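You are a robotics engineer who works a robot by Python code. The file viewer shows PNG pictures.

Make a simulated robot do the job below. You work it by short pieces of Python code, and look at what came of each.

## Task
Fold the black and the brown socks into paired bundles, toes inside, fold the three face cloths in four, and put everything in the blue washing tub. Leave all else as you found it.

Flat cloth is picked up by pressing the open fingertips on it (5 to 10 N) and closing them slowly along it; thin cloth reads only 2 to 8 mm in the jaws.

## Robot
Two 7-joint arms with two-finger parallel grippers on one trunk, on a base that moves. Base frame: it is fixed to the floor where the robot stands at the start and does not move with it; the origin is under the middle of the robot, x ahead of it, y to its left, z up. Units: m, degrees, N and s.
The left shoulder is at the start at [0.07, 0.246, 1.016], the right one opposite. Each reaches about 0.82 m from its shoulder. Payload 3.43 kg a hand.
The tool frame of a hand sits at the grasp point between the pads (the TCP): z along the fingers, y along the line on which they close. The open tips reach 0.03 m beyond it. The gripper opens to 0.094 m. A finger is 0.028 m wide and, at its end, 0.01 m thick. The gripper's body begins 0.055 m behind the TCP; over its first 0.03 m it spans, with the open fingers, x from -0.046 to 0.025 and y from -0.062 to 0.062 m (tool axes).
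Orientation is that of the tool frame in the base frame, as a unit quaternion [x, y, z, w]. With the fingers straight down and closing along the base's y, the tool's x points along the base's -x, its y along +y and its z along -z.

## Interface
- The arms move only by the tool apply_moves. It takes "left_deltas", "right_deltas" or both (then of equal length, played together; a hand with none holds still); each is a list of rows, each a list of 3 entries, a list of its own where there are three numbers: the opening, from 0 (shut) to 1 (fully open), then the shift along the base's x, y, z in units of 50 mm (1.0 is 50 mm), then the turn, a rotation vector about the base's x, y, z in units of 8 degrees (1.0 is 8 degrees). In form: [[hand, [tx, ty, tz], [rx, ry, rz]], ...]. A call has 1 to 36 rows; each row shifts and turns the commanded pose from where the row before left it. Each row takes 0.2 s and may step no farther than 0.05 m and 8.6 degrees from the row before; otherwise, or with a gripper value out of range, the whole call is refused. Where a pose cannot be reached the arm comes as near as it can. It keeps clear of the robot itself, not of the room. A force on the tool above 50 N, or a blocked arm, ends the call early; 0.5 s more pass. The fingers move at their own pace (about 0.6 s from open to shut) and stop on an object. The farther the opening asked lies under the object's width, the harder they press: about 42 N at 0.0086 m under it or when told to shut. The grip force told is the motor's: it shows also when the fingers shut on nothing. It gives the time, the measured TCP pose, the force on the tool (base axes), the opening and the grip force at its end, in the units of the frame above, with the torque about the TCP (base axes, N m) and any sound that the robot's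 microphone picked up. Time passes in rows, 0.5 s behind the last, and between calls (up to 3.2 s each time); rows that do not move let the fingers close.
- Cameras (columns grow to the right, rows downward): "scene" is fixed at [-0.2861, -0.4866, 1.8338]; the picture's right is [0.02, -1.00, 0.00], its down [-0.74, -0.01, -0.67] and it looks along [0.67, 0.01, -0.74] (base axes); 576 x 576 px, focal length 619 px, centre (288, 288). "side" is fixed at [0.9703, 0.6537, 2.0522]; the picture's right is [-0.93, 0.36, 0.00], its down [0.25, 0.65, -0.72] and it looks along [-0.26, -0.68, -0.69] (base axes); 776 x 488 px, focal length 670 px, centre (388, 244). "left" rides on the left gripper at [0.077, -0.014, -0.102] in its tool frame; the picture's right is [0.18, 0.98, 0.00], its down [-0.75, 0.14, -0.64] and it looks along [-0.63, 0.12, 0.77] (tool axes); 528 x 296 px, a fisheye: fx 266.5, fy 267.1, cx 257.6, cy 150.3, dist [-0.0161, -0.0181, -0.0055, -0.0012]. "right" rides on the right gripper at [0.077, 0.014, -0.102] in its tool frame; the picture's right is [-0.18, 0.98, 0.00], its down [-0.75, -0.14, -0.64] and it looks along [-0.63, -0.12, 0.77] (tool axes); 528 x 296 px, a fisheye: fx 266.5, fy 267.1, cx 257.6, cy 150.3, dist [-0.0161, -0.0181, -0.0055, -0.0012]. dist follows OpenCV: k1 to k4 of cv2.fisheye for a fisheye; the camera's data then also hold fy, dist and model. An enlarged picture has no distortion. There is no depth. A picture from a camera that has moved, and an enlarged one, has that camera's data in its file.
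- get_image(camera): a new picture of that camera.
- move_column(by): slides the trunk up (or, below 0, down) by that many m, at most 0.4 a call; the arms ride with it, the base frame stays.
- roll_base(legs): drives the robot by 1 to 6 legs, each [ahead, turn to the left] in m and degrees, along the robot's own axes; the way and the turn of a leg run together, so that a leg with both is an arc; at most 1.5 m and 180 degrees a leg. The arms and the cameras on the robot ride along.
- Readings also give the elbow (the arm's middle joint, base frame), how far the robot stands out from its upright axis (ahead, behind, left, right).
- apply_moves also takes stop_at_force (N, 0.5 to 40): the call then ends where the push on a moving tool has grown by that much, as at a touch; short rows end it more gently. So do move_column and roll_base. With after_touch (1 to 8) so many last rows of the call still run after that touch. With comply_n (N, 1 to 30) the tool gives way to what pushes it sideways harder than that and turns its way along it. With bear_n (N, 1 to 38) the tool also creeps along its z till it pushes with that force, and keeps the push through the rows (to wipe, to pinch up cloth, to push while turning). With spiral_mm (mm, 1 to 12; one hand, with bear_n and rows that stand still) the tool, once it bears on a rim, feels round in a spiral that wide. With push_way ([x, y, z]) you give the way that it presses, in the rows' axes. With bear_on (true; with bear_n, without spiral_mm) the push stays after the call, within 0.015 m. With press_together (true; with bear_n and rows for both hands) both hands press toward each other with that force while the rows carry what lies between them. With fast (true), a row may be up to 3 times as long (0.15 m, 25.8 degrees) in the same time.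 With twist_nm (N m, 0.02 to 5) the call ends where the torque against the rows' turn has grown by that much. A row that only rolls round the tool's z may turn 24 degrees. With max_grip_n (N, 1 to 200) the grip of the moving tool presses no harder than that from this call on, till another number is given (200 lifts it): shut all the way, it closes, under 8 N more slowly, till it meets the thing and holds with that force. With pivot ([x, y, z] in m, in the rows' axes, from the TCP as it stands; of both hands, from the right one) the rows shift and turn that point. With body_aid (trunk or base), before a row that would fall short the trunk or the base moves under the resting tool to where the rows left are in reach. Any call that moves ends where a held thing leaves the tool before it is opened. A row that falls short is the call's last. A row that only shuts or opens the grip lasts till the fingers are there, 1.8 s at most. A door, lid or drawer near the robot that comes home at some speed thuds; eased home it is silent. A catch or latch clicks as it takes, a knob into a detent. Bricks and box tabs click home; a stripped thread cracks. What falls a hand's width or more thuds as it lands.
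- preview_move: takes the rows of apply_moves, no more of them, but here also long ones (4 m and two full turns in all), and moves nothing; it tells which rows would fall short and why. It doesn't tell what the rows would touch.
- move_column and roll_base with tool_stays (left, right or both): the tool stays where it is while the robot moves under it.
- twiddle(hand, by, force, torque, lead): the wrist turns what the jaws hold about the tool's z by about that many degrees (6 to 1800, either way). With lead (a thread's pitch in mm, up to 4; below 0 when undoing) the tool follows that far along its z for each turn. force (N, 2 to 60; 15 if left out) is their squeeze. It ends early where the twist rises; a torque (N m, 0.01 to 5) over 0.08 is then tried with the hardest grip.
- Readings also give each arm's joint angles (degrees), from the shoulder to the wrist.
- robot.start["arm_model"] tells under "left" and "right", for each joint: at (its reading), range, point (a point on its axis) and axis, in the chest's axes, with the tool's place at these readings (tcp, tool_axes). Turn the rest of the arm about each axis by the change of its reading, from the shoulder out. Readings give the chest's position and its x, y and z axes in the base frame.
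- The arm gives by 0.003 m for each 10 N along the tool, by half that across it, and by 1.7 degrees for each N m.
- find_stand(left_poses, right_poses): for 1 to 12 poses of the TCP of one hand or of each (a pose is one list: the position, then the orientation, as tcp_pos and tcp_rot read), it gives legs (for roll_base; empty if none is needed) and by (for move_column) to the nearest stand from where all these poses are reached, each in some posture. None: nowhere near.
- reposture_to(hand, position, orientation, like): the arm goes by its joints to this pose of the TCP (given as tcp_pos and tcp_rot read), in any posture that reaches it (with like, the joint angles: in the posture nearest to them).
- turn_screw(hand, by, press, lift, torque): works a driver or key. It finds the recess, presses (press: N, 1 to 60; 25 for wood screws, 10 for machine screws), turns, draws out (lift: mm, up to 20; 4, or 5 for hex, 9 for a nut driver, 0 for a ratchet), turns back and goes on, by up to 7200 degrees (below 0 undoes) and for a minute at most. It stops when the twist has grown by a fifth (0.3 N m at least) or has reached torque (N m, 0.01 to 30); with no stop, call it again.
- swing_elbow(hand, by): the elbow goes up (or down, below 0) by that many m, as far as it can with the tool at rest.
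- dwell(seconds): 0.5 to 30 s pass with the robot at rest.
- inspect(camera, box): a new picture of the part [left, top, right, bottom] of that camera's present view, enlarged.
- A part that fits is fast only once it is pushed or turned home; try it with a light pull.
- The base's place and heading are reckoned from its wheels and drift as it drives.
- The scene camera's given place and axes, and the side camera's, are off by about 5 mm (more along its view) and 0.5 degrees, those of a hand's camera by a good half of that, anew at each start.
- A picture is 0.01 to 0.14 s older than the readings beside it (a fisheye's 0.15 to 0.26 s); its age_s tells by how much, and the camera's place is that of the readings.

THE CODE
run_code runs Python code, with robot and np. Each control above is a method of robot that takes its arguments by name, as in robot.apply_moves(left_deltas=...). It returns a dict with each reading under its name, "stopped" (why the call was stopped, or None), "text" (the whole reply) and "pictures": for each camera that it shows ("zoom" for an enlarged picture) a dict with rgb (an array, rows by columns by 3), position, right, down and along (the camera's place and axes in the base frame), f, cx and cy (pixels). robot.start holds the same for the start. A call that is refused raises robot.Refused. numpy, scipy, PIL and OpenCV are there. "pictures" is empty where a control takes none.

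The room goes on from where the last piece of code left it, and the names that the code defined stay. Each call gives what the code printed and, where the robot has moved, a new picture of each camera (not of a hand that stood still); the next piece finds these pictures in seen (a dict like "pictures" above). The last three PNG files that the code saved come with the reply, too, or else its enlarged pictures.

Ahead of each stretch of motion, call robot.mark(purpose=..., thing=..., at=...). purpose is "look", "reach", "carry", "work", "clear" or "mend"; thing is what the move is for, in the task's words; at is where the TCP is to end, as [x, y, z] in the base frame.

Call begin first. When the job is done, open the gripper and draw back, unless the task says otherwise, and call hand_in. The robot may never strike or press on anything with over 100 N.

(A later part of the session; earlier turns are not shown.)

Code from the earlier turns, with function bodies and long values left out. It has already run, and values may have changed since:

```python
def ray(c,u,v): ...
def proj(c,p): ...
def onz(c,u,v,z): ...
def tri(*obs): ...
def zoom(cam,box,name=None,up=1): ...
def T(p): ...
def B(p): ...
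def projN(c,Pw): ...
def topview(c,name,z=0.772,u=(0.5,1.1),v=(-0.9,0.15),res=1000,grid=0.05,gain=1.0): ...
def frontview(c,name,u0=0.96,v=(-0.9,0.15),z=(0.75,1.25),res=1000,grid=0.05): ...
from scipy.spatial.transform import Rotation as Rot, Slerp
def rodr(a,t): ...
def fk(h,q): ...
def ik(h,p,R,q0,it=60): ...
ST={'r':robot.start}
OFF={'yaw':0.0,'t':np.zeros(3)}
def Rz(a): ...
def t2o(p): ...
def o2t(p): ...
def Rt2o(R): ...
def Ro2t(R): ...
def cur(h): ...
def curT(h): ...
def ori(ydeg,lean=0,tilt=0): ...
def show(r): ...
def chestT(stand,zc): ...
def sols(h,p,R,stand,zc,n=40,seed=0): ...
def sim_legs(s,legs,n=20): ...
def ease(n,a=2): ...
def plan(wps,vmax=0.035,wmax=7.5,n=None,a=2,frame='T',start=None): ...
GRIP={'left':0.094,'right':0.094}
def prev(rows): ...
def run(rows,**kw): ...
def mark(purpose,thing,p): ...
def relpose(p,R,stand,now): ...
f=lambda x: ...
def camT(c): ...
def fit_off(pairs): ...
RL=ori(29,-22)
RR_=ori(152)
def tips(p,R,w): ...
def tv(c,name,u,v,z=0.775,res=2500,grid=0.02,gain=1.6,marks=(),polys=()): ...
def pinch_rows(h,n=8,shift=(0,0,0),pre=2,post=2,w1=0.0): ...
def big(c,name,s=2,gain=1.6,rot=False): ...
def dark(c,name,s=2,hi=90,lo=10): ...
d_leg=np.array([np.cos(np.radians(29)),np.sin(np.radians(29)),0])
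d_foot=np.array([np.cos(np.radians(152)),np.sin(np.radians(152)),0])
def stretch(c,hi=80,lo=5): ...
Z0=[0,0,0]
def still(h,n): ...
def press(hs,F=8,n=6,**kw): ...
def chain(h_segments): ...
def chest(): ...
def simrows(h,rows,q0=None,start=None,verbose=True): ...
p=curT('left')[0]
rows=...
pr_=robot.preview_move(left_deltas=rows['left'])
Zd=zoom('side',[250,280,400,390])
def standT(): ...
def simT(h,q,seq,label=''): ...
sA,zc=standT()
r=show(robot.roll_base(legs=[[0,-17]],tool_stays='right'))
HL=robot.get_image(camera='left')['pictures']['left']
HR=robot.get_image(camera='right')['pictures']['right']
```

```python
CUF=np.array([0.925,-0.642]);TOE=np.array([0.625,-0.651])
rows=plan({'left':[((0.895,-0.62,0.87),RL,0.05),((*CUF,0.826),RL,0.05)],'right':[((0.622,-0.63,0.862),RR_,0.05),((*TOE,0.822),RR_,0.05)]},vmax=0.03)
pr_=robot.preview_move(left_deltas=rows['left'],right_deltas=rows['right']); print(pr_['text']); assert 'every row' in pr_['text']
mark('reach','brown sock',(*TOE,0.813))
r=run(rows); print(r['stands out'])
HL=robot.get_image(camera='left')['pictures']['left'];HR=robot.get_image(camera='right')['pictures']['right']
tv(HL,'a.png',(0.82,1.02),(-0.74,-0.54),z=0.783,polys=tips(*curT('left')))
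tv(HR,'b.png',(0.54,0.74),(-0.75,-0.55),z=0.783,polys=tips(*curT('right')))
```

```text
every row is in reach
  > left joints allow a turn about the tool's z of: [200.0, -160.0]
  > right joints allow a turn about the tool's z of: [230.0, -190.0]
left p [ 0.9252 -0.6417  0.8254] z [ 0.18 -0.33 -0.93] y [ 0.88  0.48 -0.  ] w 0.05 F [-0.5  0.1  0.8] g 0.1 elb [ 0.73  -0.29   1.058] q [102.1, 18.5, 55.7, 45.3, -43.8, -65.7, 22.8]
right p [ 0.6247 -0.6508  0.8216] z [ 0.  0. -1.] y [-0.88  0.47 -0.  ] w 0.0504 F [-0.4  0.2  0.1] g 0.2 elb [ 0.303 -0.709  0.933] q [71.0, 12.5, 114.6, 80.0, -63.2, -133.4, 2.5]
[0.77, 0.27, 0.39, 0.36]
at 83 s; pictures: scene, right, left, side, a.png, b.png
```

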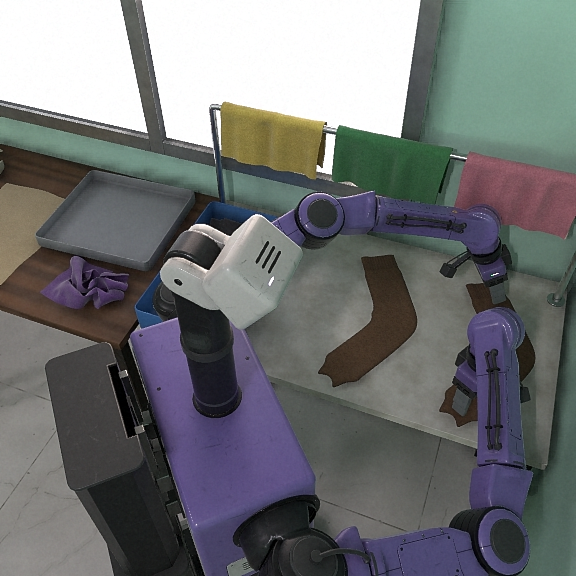

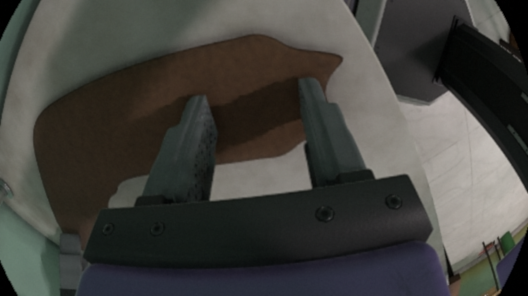

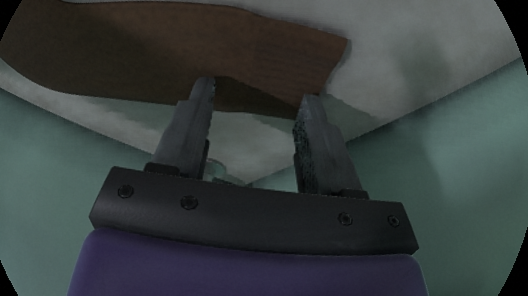

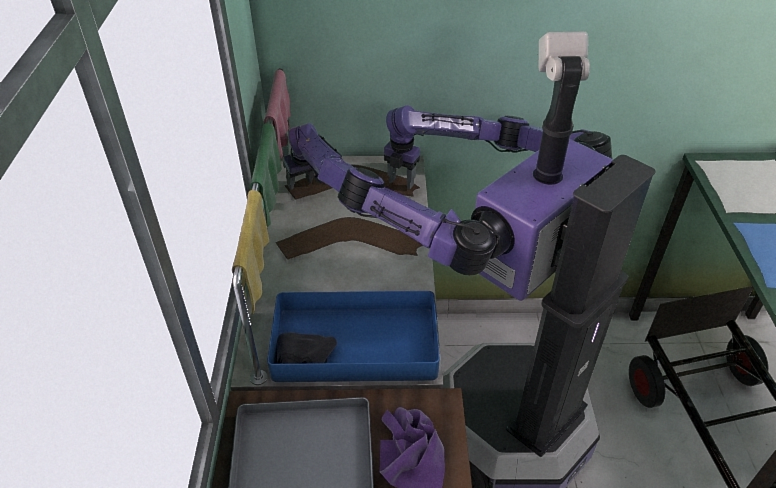

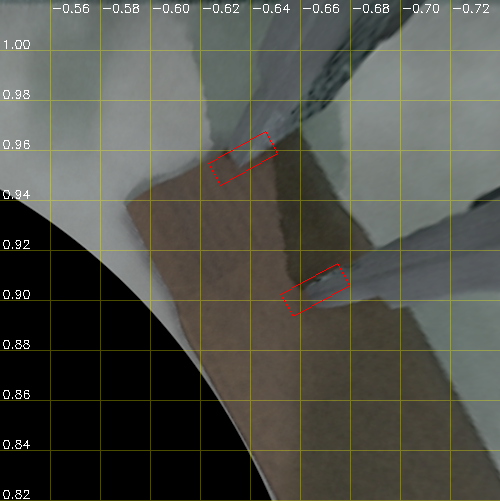

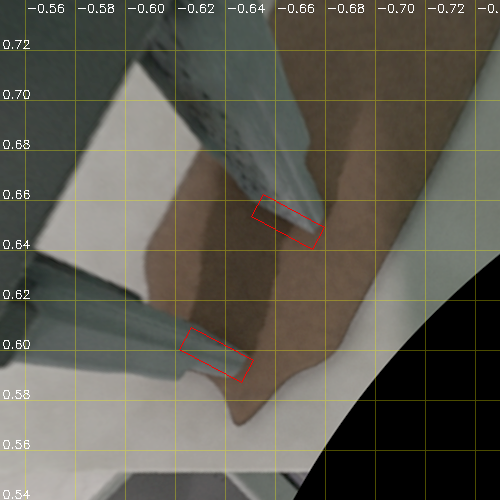

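```python
mark('work','brown sock',(*(TOE-0.023*d_foot[:2]),0.812))
r=press(['left','right'],F=7,n=7)
r=run({'left':pinch_rows('left',n=8,pre=0,post=3,shift=-0.023*d_leg),'right':pinch_rows('right',n=8,pre=0,post=3,shift=-0.023*d_foot)},bear_n=7,push_way=[0,0,-1])
```

```text
> left joints allow a turn about the tool's z of: [200.0, -170.0]
  > right joints allow a turn about the tool's z of: [230.0, -180.0]
left p [ 0.9249 -0.6413  0.8155] z [ 0.18 -0.33 -0.93] y [0.87 0.48 0.  ] w 0.0497 F [ 0.4 -0.   7.1] g 0.0 elb [ 0.73  -0.292  1.054] q [101.2, 18.3, 55.1, 45.2, -44.3, -64.0, 22.3]
right p [ 0.6251 -0.651   0.8127] z [ 0.01  0.   -1.  ] y [-0.88  0.47 -0.01] w 0.0504 F [ 0.5 -1.9  7.2] g 0.2 elb [ 0.302 -0.707  0.929] q [70.0, 12.5, 114.3, 79.6, -65.3, -131.8, 0.9]
  > left joints allow a turn about the tool's z of: [200.0, -170.0]
  > right joints allow a turn about the tool's z of: [230.0, -180.0]
left p [ 0.9043 -0.652   0.8157] z [ 0.18 -0.33 -0.93] y [ 0.87  0.49 -0.  ] w 0.0028 F [0.9 0.7 6.3] g 42.1 elb [ 0.727 -0.295  1.061] q [102.7, 17.2, 53.6, 48.4, -45.0, -62.5, 25.8]
right p [ 0.644  -0.6604  0.8128] z [ 0. -0. -1.] y [-0.88  0.47 -0.  ] w 0.0038 F [-2.   1.3  6.9] g 39.2 elb [ 0.318 -0.698  0.935] q [71.5, 8.9, 114.4, 72.2, -67.4, -130.3, -4.1]
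at 87 s; pictures: scene, right, left, side
```

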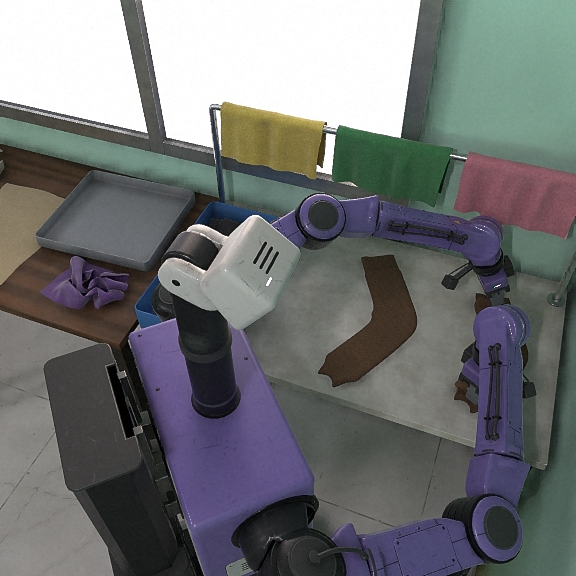

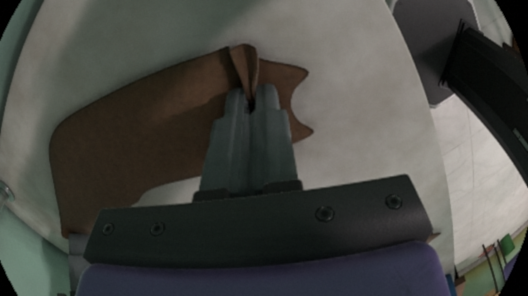

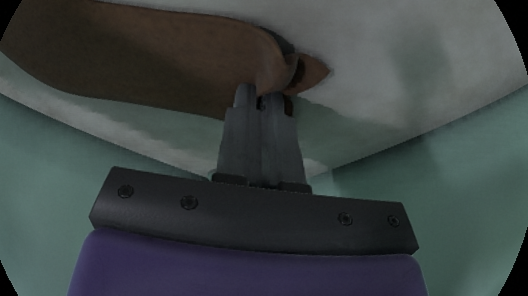

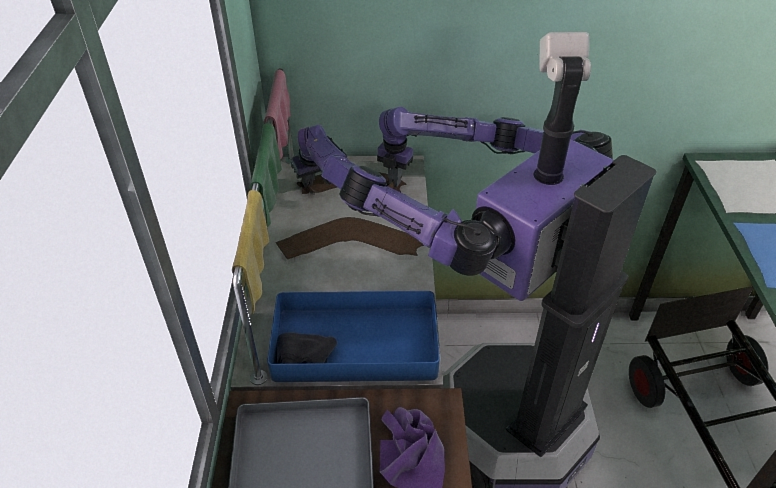

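```python
pl=curT('left')[0];pr=curT('right')[0]
def off(du,dv,z): return [(np.array([pl[0]+du,pl[1]+dv,z+0.003]),None,0)],[(np.array([pr[0]+du-0.004*(z>0.86),pr[1]+dv,z]),None,0)]
wl=[];wr=[]
for du,dv,z in [(-0.012,0.012,0.855),(-0.024,0.06,0.912),(-0.024,0.15,0.925),(-0.012,0.218,0.888),(0,0.245,0.848),(0,0.253,0.822)]:
    a_,b_=off(du,dv,z); wl+=a_; wr+=b_
rows=plan({'left':wl,'right':wr},vmax=0.02)
pr_=robot.preview_move(left_deltas=rows['left'],right_deltas=rows['right']); print(len(rows['left']),pr_['text']); assert 'every row' in pr_['text']
mark('carry','brown sock',wr[-1][0])
r=run(rows)
HL=robot.get_image(camera='left')['pictures']['left'];HR=robot.get_image(camera='right')['pictures']['right']
dark(HR,'a.png',hi=120);dark(HL,'b.png',hi=110)
dark(zoom('scene',[305,240,465,400]),'c.png',s=1.2,hi=150)
```

```text
21 every row is in reach
  > left joints allow a turn about the tool's z of: [200.0, -240.0]
  > right joints allow a turn about the tool's z of: [170.0, -150.0]
left p [ 0.9043 -0.4002  0.8214] z [ 0.18 -0.33 -0.93] y [ 0.88  0.48 -0.  ] w 0.0028 F [-0.6  0.3  1.5] g 41.6 elb [ 0.749 -0.037  1.085] q [131.6, 67.1, 37.2, 103.7, -67.1, -61.2, 31.0]
right p [ 0.6447 -0.4087  0.8186] z [-0. -0. -1.] y [-0.88  0.47  0.  ] w 0.0038 F [-0.2  0.  -0.2] g 39.8 elb [ 0.387 -0.618  0.96 ] q [77.0, -11.6, 99.7, 80.2, -61.6, -124.1, 25.3]
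at 92 s; pictures: scene, right, left, side, a.png, b.png, c.png
```

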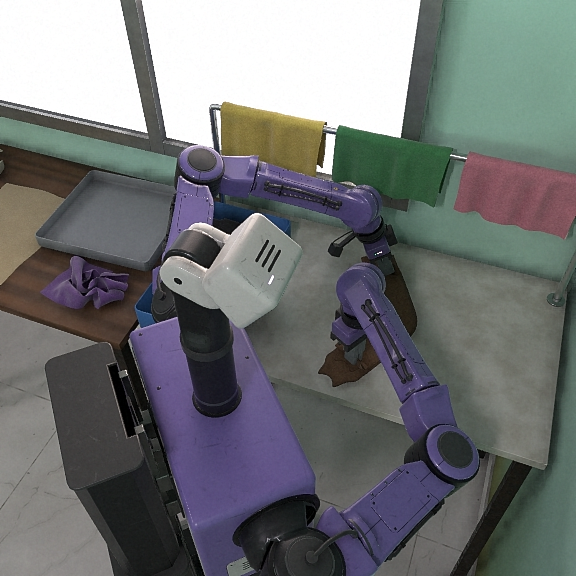

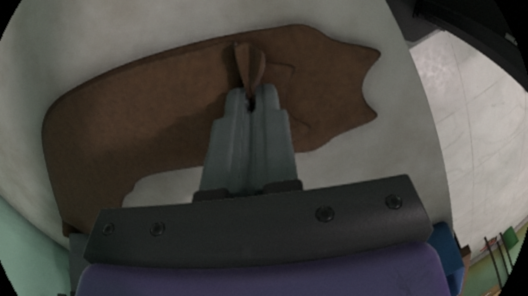

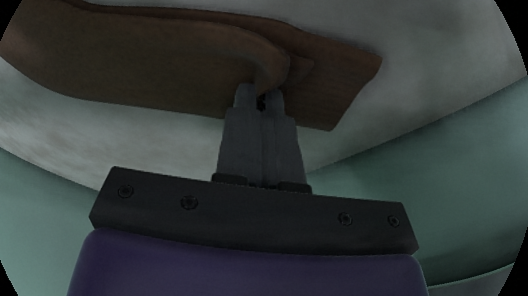

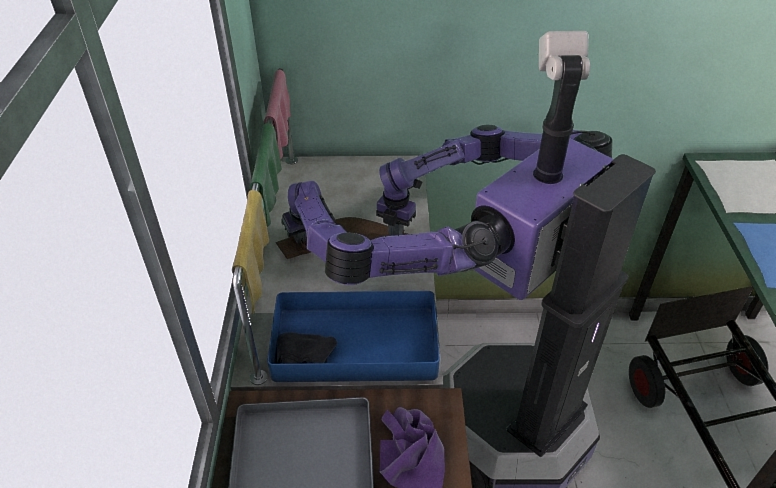

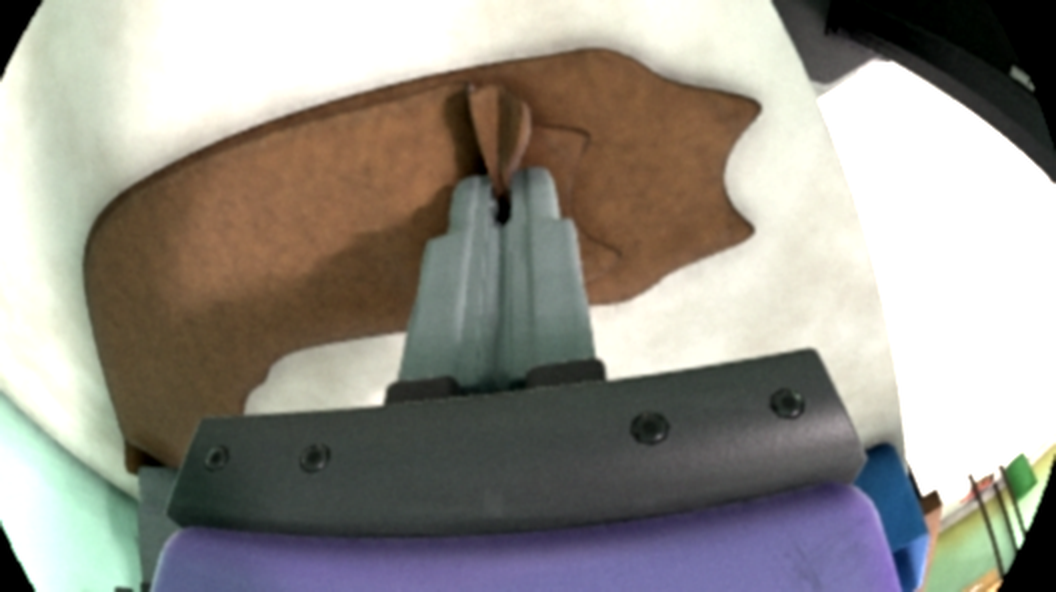

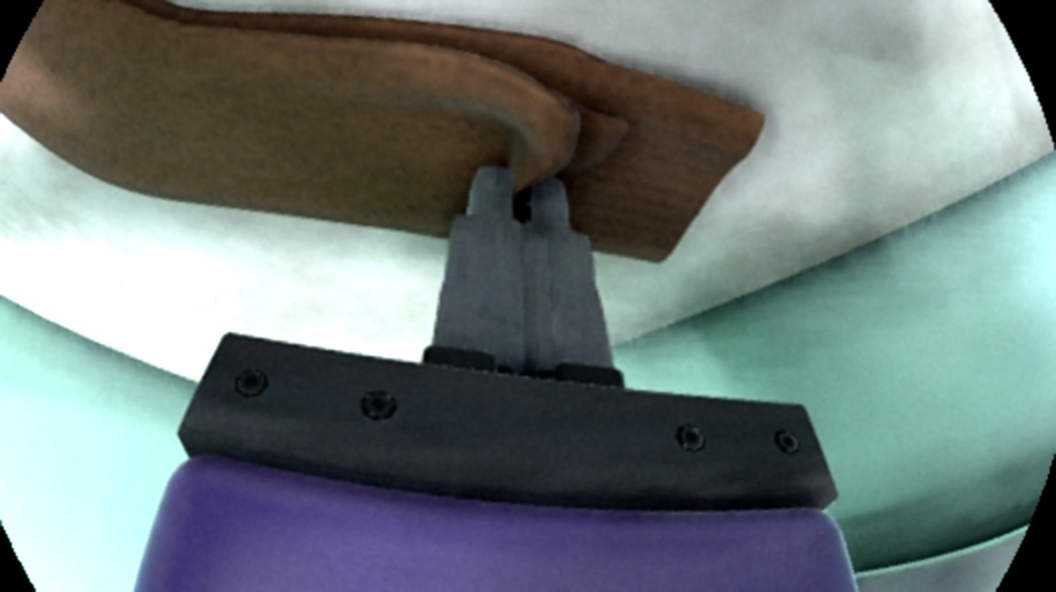

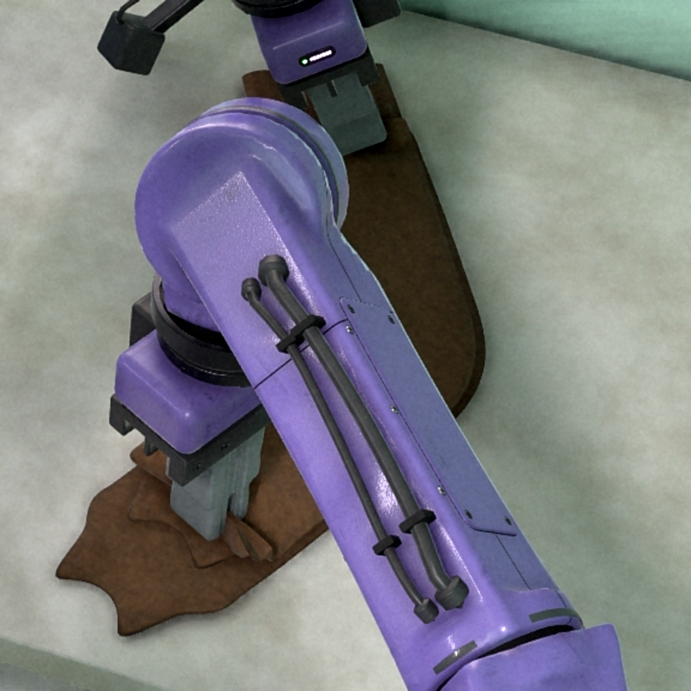

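```python
def spread_rows(h,w1,d,n=6,pre=3):
    dd=(Rz(OFF['yaw'])@B(d)/0.05/n).tolist()
    return [[0.0,Z0,Z0] for _ in range(pre)]+[[float((0.003+(w1-0.003)*(i+1)/n)/0.094),dd,Z0] for i in range(n)]+[[w1/0.094,Z0,Z0]]
mark('clear','brown sock',curT('right')[0]+0.021*d_foot)
r=run({'left':spread_rows('left',0.046,0.021*d_leg),'right':spread_rows('right',0.046,0.021*d_foot)},bear_n=2.5,push_way=[0,0,-1])
pl=curT('left')[0];pr=curT('right')[0]
C1=np.array([0.733,-0.451]); R1=ori(-12)
wl=[(pl+[-0.003,0,0.02],None,0.046),(pl+[-0.04,-0.01,0.055],ori(22,-17),0.05),((0.79,-0.43,0.875),ori(2,-6),0.066),((*C1,0.835),R1,0.066)]
wr=[(pr+[0,0,0.022],None,0.046),(pr+[-0.005,-0.05,0.065],RR_,0.046),((0.615,-0.57,0.91),RR_,0.046),((0.615,-0.66,0.93),RR_,0.046)]
rows=plan({'left':wl,'right':wr},vmax=0.033)
simrows('right',rows['right']);simrows('left',rows['left'])
mark('reach','brown socks',(*C1,0.815))
r=run(rows)
HL=robot.get_image(camera='left')['pictures']['left']
tv(stretch(HL,130),'a.png',(0.55,1.0),(-0.57,-0.32),z=0.787,res=1800,gain=1,polys=tips(*curT('left')))
dark(zoom('side',[262,200,432,275]),'c.png',s=1.4,hi=150)
```

```text
> left joints allow a turn about the tool's z of: [200.0, -240.0]
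  > right joints allow a turn about the tool's z of: [170.0, -220.0]
left p [ 0.9228 -0.3903  0.8192] z [ 0.17 -0.33 -0.93] y [ 0.88  0.48 -0.01] w 0.0462 F [-1.  -0.1  0.3] g 0.3 elb [ 0.749 -0.036  1.082] q [130.9, 67.7, 37.2, 100.4, -65.1, -61.1, 26.4]
right p [ 0.6264 -0.3983  0.815 ] z [ 0. -0. -1.] y [-0.88  0.47 -0.  ] w 0.0458 F [ 0.9 -1.   2.1] g 0.1 elb [ 0.383 -0.626  0.96 ] q [77.4, -9.8, 97.9, 85.5, -61.1, -122.4, 28.2]
right elbow min [ 0.303 -0.723  0.968] max [ 0.385 -0.626  1.014] end [ 0.303 -0.723  1.014] q [  87.   15.  111.   79.  -43. -140.    9.] err 0.0002
left elbow min [ 0.744 -0.136  1.084] max [ 0.749 -0.031  1.142] end [ 0.749 -0.136  1.141] q [129.  45.  46. 112. -46. -80.  19.] err 0.0002
  > left joints allow a turn about the tool's z of: [210.0, -220.0]
  > right joints allow a turn about the tool's z of: [230.0, -190.0]
left p [ 0.7327 -0.451   0.8342] z [ 0. -0. -1.] y [ 0.98 -0.2   0.  ] w 0.0661 F [-0.4 -0.4  0.8] g 0.1 elb [ 0.747 -0.137  1.142] q [130.1, 44.8, 44.9, 112.6, -46.3, -79.9, 18.9]
right p [ 0.6149 -0.6602  0.9287] z [-0.  0. -1.] y [-0.88  0.48  0.  ] w 0.0458 F [-0.3  0.2 -0.4] g 0.0 elb [ 0.302 -0.723  1.015] q [87.7, 14.8, 110.2, 78.4, -42.4, -139.9, 9.0]
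at 97 s; pictures: scene, right, left, side, a.png, c.png
```

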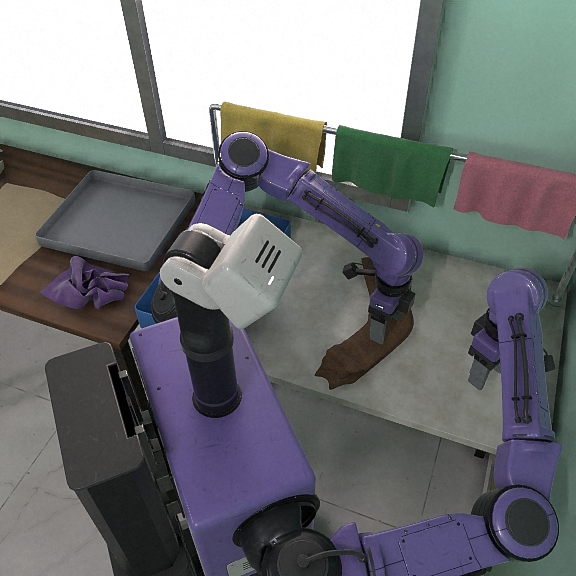

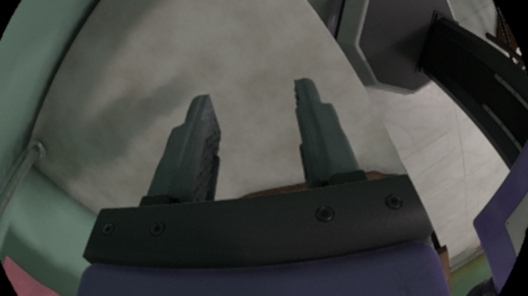

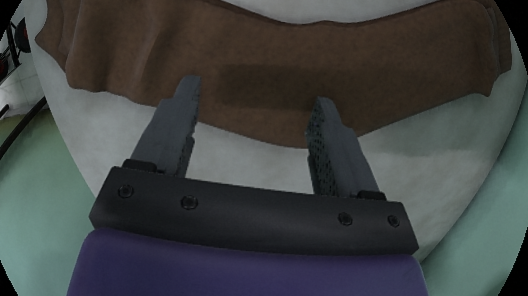

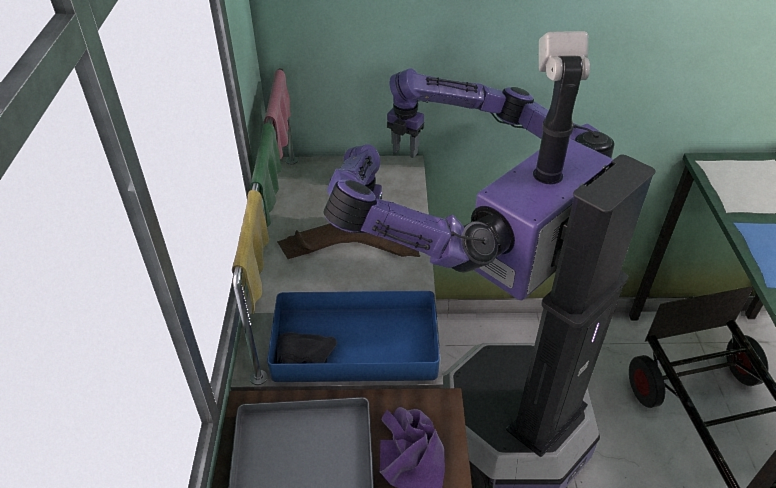

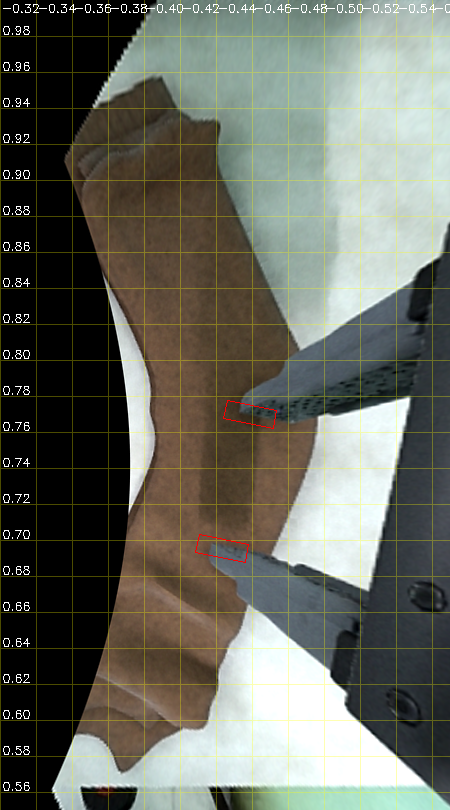

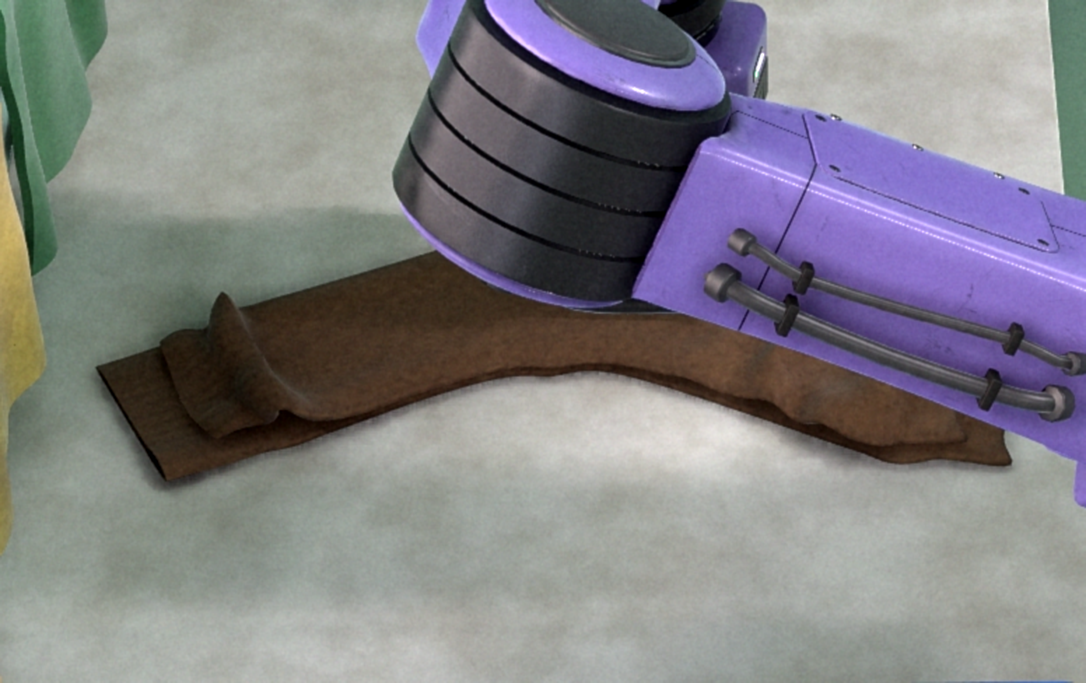

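```python
C1=np.array([0.737,-0.448])
mark('work','brown socks',(*C1,0.815))
run(plan({'left':[((*C1,0.822),R1,0.066)]},vmax=0.012))
r=press(['left'],F=8)
r=run({'left':pinch_rows('left',n=9,pre=0,post=3)},bear_n=8,push_way=[0,0,-1])
HL=robot.get_image(camera='left')['pictures']['left']; dark(HL,'a.png',hi=130)
dark(zoom('side',[262,200,432,275]),'c.png',s=1.4,hi=150)
```

```text
> left joints allow a turn about the tool's z of: [200.0, -230.0]
left p [ 0.7373 -0.448   0.8223] z [ 0. -0. -1.] y [ 0.98 -0.2   0.01] w 0.0661 F [-0.3 -0.1  0.4] g 0.0 elb [ 0.75  -0.136  1.137] q [129.0, 45.3, 44.0, 112.6, -48.1, -78.4, 18.0]
right p [ 0.6148 -0.6602  0.9287] z [-0.  0. -1.] y [-0.88  0.48  0.  ] w 0.0458 F [-0.3  0.2 -0.3] g 0.1 elb [ 0.302 -0.723  1.015] q [87.7, 14.8, 110.2, 78.4, -42.5, -139.9, 9.0]
  > left joints allow a turn about the tool's z of: [200.0, -230.0]
left p [ 0.737  -0.4478  0.8147] z [ 0. -0. -1.] y [ 0.98 -0.2   0.01] w 0.0661 F [0.8 0.6 6.7] g 0.1 elb [ 0.751 -0.139  1.135] q [128.1, 45.0, 43.6, 112.6, -49.3, -77.1, 17.9]
right p [ 0.6146 -0.66    0.9288] z [-0. -0. -1.] y [-0.88  0.48  0.  ] w 0.0458 F [-0.2  0.2 -0.3] g 0.1 elb [ 0.302 -0.723  1.015] q [87.7, 14.8, 110.2, 78.4, -42.5, -139.9, 9.0]
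  > left joints allow a turn about the tool's z of: [200.0, -230.0]
left p [ 0.7368 -0.4483  0.8145] z [ 0. -0. -1.] y [ 0.98 -0.21  0.  ] w 0.0088 F [-1.6 -0.7  8.8] g 9.2 elb [ 0.75  -0.14   1.135] q [128.1, 44.7, 43.4, 112.2, -48.8, -77.1, 17.5]
right p [ 0.6141 -0.6599  0.9291] z [-0.  0. -1.] y [-0.88  0.48  0.  ] w 0.0458 F [-0.3  0.1 -0.3] g 0.1 elb [ 0.302 -0.723  1.015] q [87.7, 14.8, 110.2, 78.4, -42.5, -139.9, 9.0]
at 107 s; pictures: scene, left, side, a.png, c.png
```

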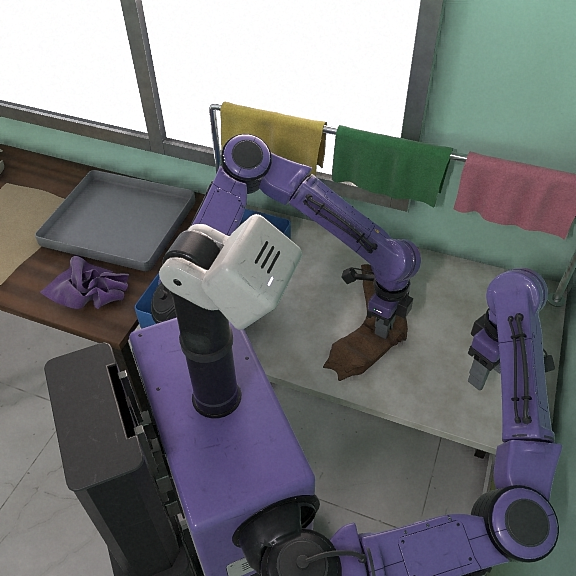

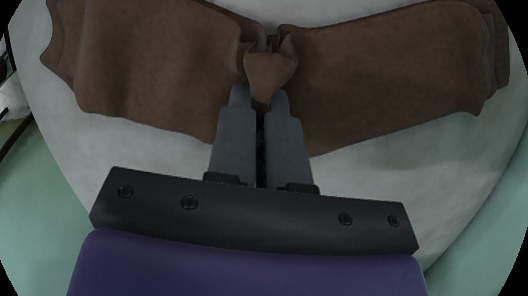

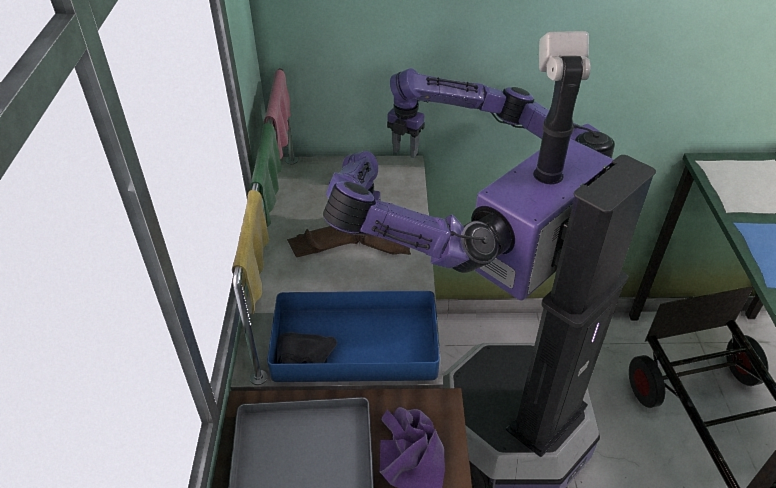

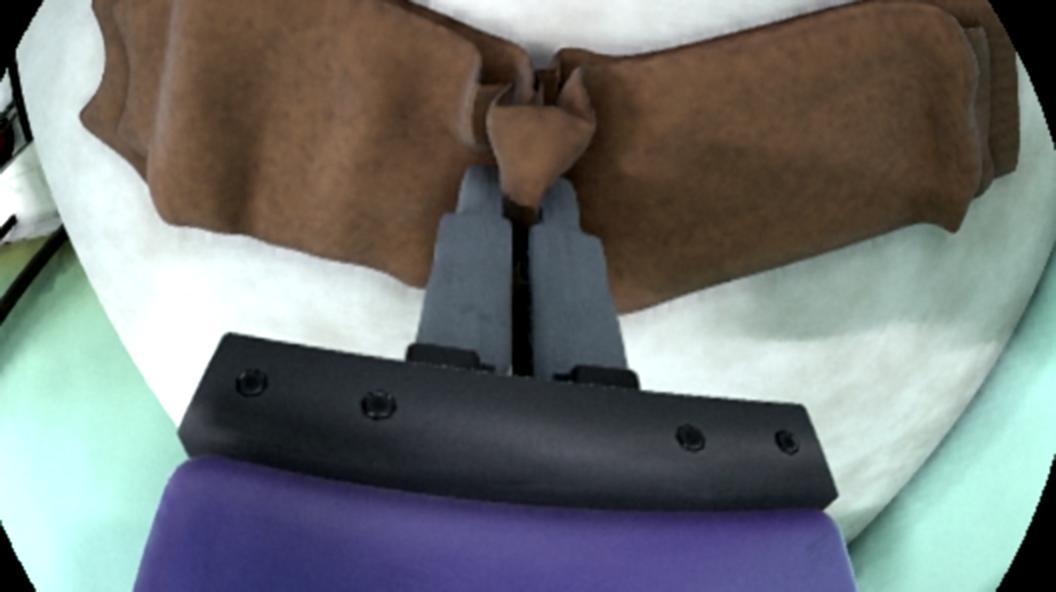

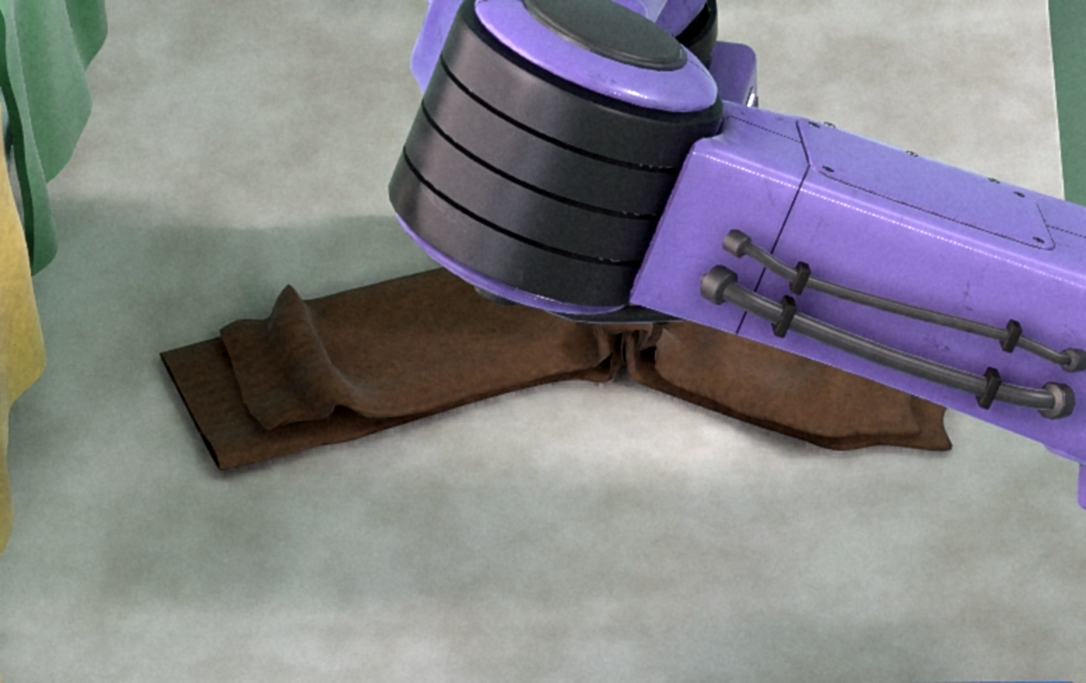

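```python
wl=[((0.752,-0.447,0.852),ori(-12,0,-3),0),((0.803,-0.44,0.912),ori(-12,0,-7),0),((0.86,-0.432,0.966),ori(-12,0,-10),0)]
rows=plan({'left':wl},vmax=0.018)
mark('work','brown socks',wl[-1][0])
r=run(rows)
HL=robot.get_image(camera='left')['pictures']['left']; dark(HL,'a.png',hi=130)
Zs=zoom('scene',[335,210,435,310]); dark(Zs,'b.png',s=1.2,hi=130)
Zd=zoom('side',[262,180,362,280]); dark(Zd,'c.png',s=1.4,hi=130)
```

```text
> left joints allow a turn about the tool's z of: [220.0, -230.0]
left p [ 0.8597 -0.4313  0.962 ] z [ 0.17 -0.04 -0.99] y [ 0.96 -0.21  0.17] w 0.0084 F [-0.9 -0.4 -0.1] g 8.9 elb [ 0.732 -0.103  1.165] q [141.0, 48.2, 44.5, 95.3, -38.7, -97.0, 6.3]
right p [ 0.6151 -0.6601  0.9287] z [-0. -0. -1.] y [-0.88  0.48  0.  ] w 0.0458 F [-0.5  0.   0. ] g 0.0 elb [ 0.302 -0.723  1.015] q [87.7, 14.8, 110.2, 78.4, -42.4, -139.9, 9.1]
at 111 s; pictures: scene, left, side, a.png, b.png, c.png
```

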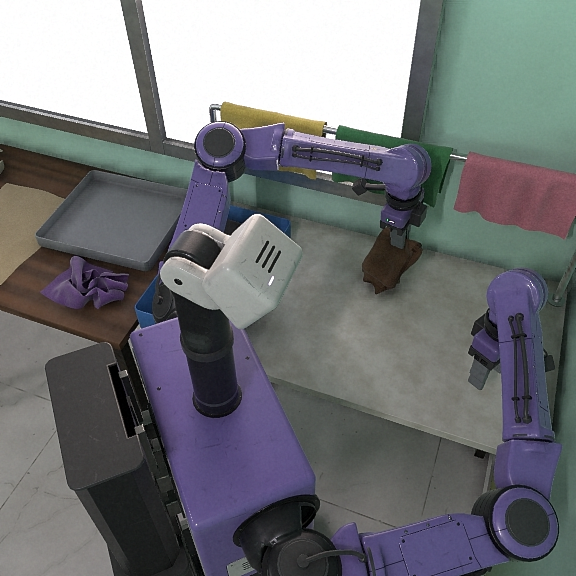

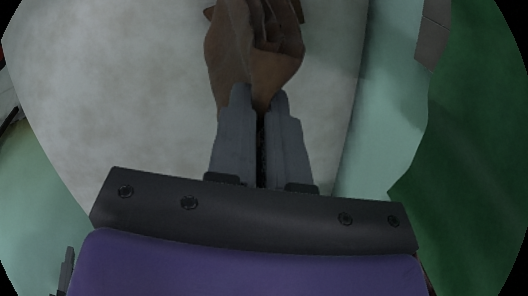

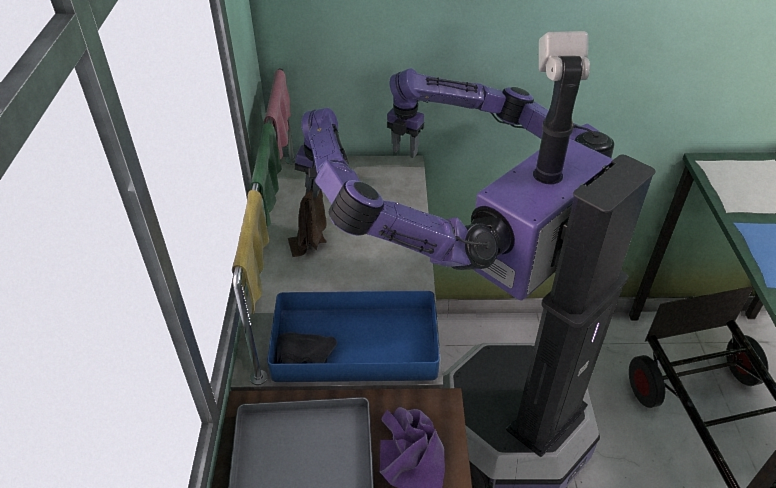

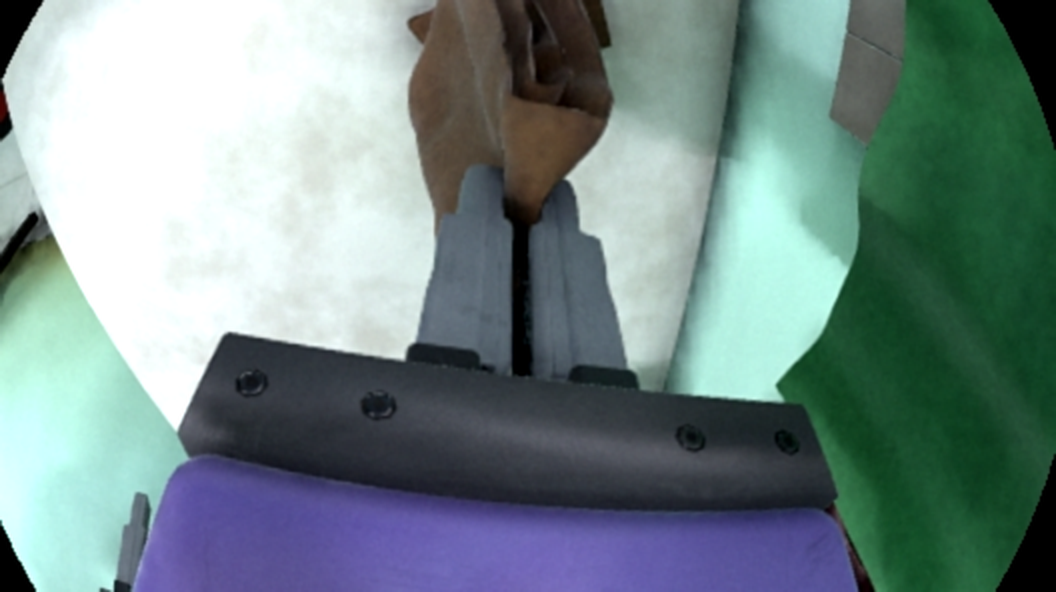

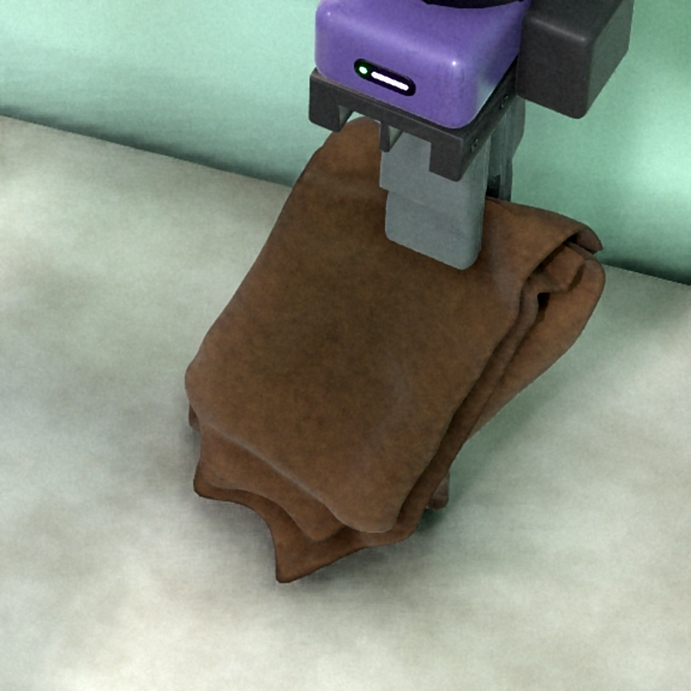

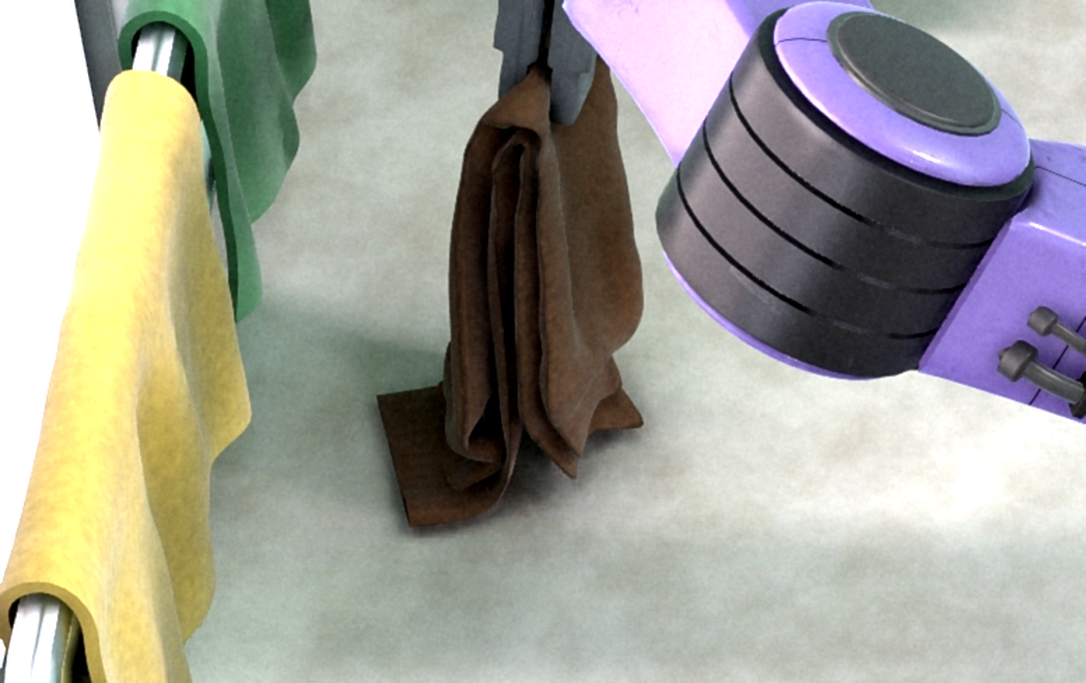

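```python
for n,a_,b_ in [('lower tip',(280,582),(642,427)),('lower toe L',(197,492),(574,478)),('top tip',(317,540),(622,388))]:
    p,e=tri((Zs,a_[0]/1.2,a_[1]/1.2),(Zd,b_[0]/1.4,b_[1]/1.4)); print(n,T(p),e)
print('cuff',T(onz(Zd,378/1.4,396/1.4,0.774)),T(onz(Zd,410/1.4,526/1.4,0.774)))
```

```text
lower tip [ 0.8423 -0.4025  0.7736] [0.004, 0.004]
lower toe L [ 0.8667 -0.3667  0.7793] [0.0035, 0.0035]
top tip [ 0.8503 -0.4107  0.7885] [0.0047, 0.0047]
cuff [ 0.9479 -0.4176  0.774 ] [ 0.9279 -0.3421  0.774 ]
at 111 s; pictures: none, as the robot has not moved
```

```python
r=run(plan({'left':[((0.868,-0.434,0.984),ori(-12,0,-8),0)]},vmax=0.012))
Zs=zoom('scene',[335,210,435,310]); dark(Zs,'b.png',s=1.2,hi=130)
Zd=zoom('side',[262,180,362,280]); dark(Zd,'c.png',s=1.4,hi=130)
```

```text
> left joints allow a turn about the tool's z of: [220.0, -230.0]
left p [ 0.8684 -0.4345  0.984 ] z [ 0.14 -0.03 -0.99] y [ 0.97 -0.21  0.14] w 0.0084 F [-0.7 -0.4 -0.2] g 8.9 elb [ 0.729 -0.112  1.171] q [141.2, 45.9, 45.0, 89.7, -33.2, -100.7, 4.1]
right p [ 0.6149 -0.6603  0.9286] z [-0.  0. -1.] y [-0.88  0.48  0.  ] w 0.0458 F [-0.4  0.   0.1] g 0.0 elb [ 0.302 -0.723  1.015] q [87.7, 14.8, 110.1, 78.4, -42.4, -139.9, 9.1]
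at 113 s; pictures: scene, left, side, b.png, c.png
```

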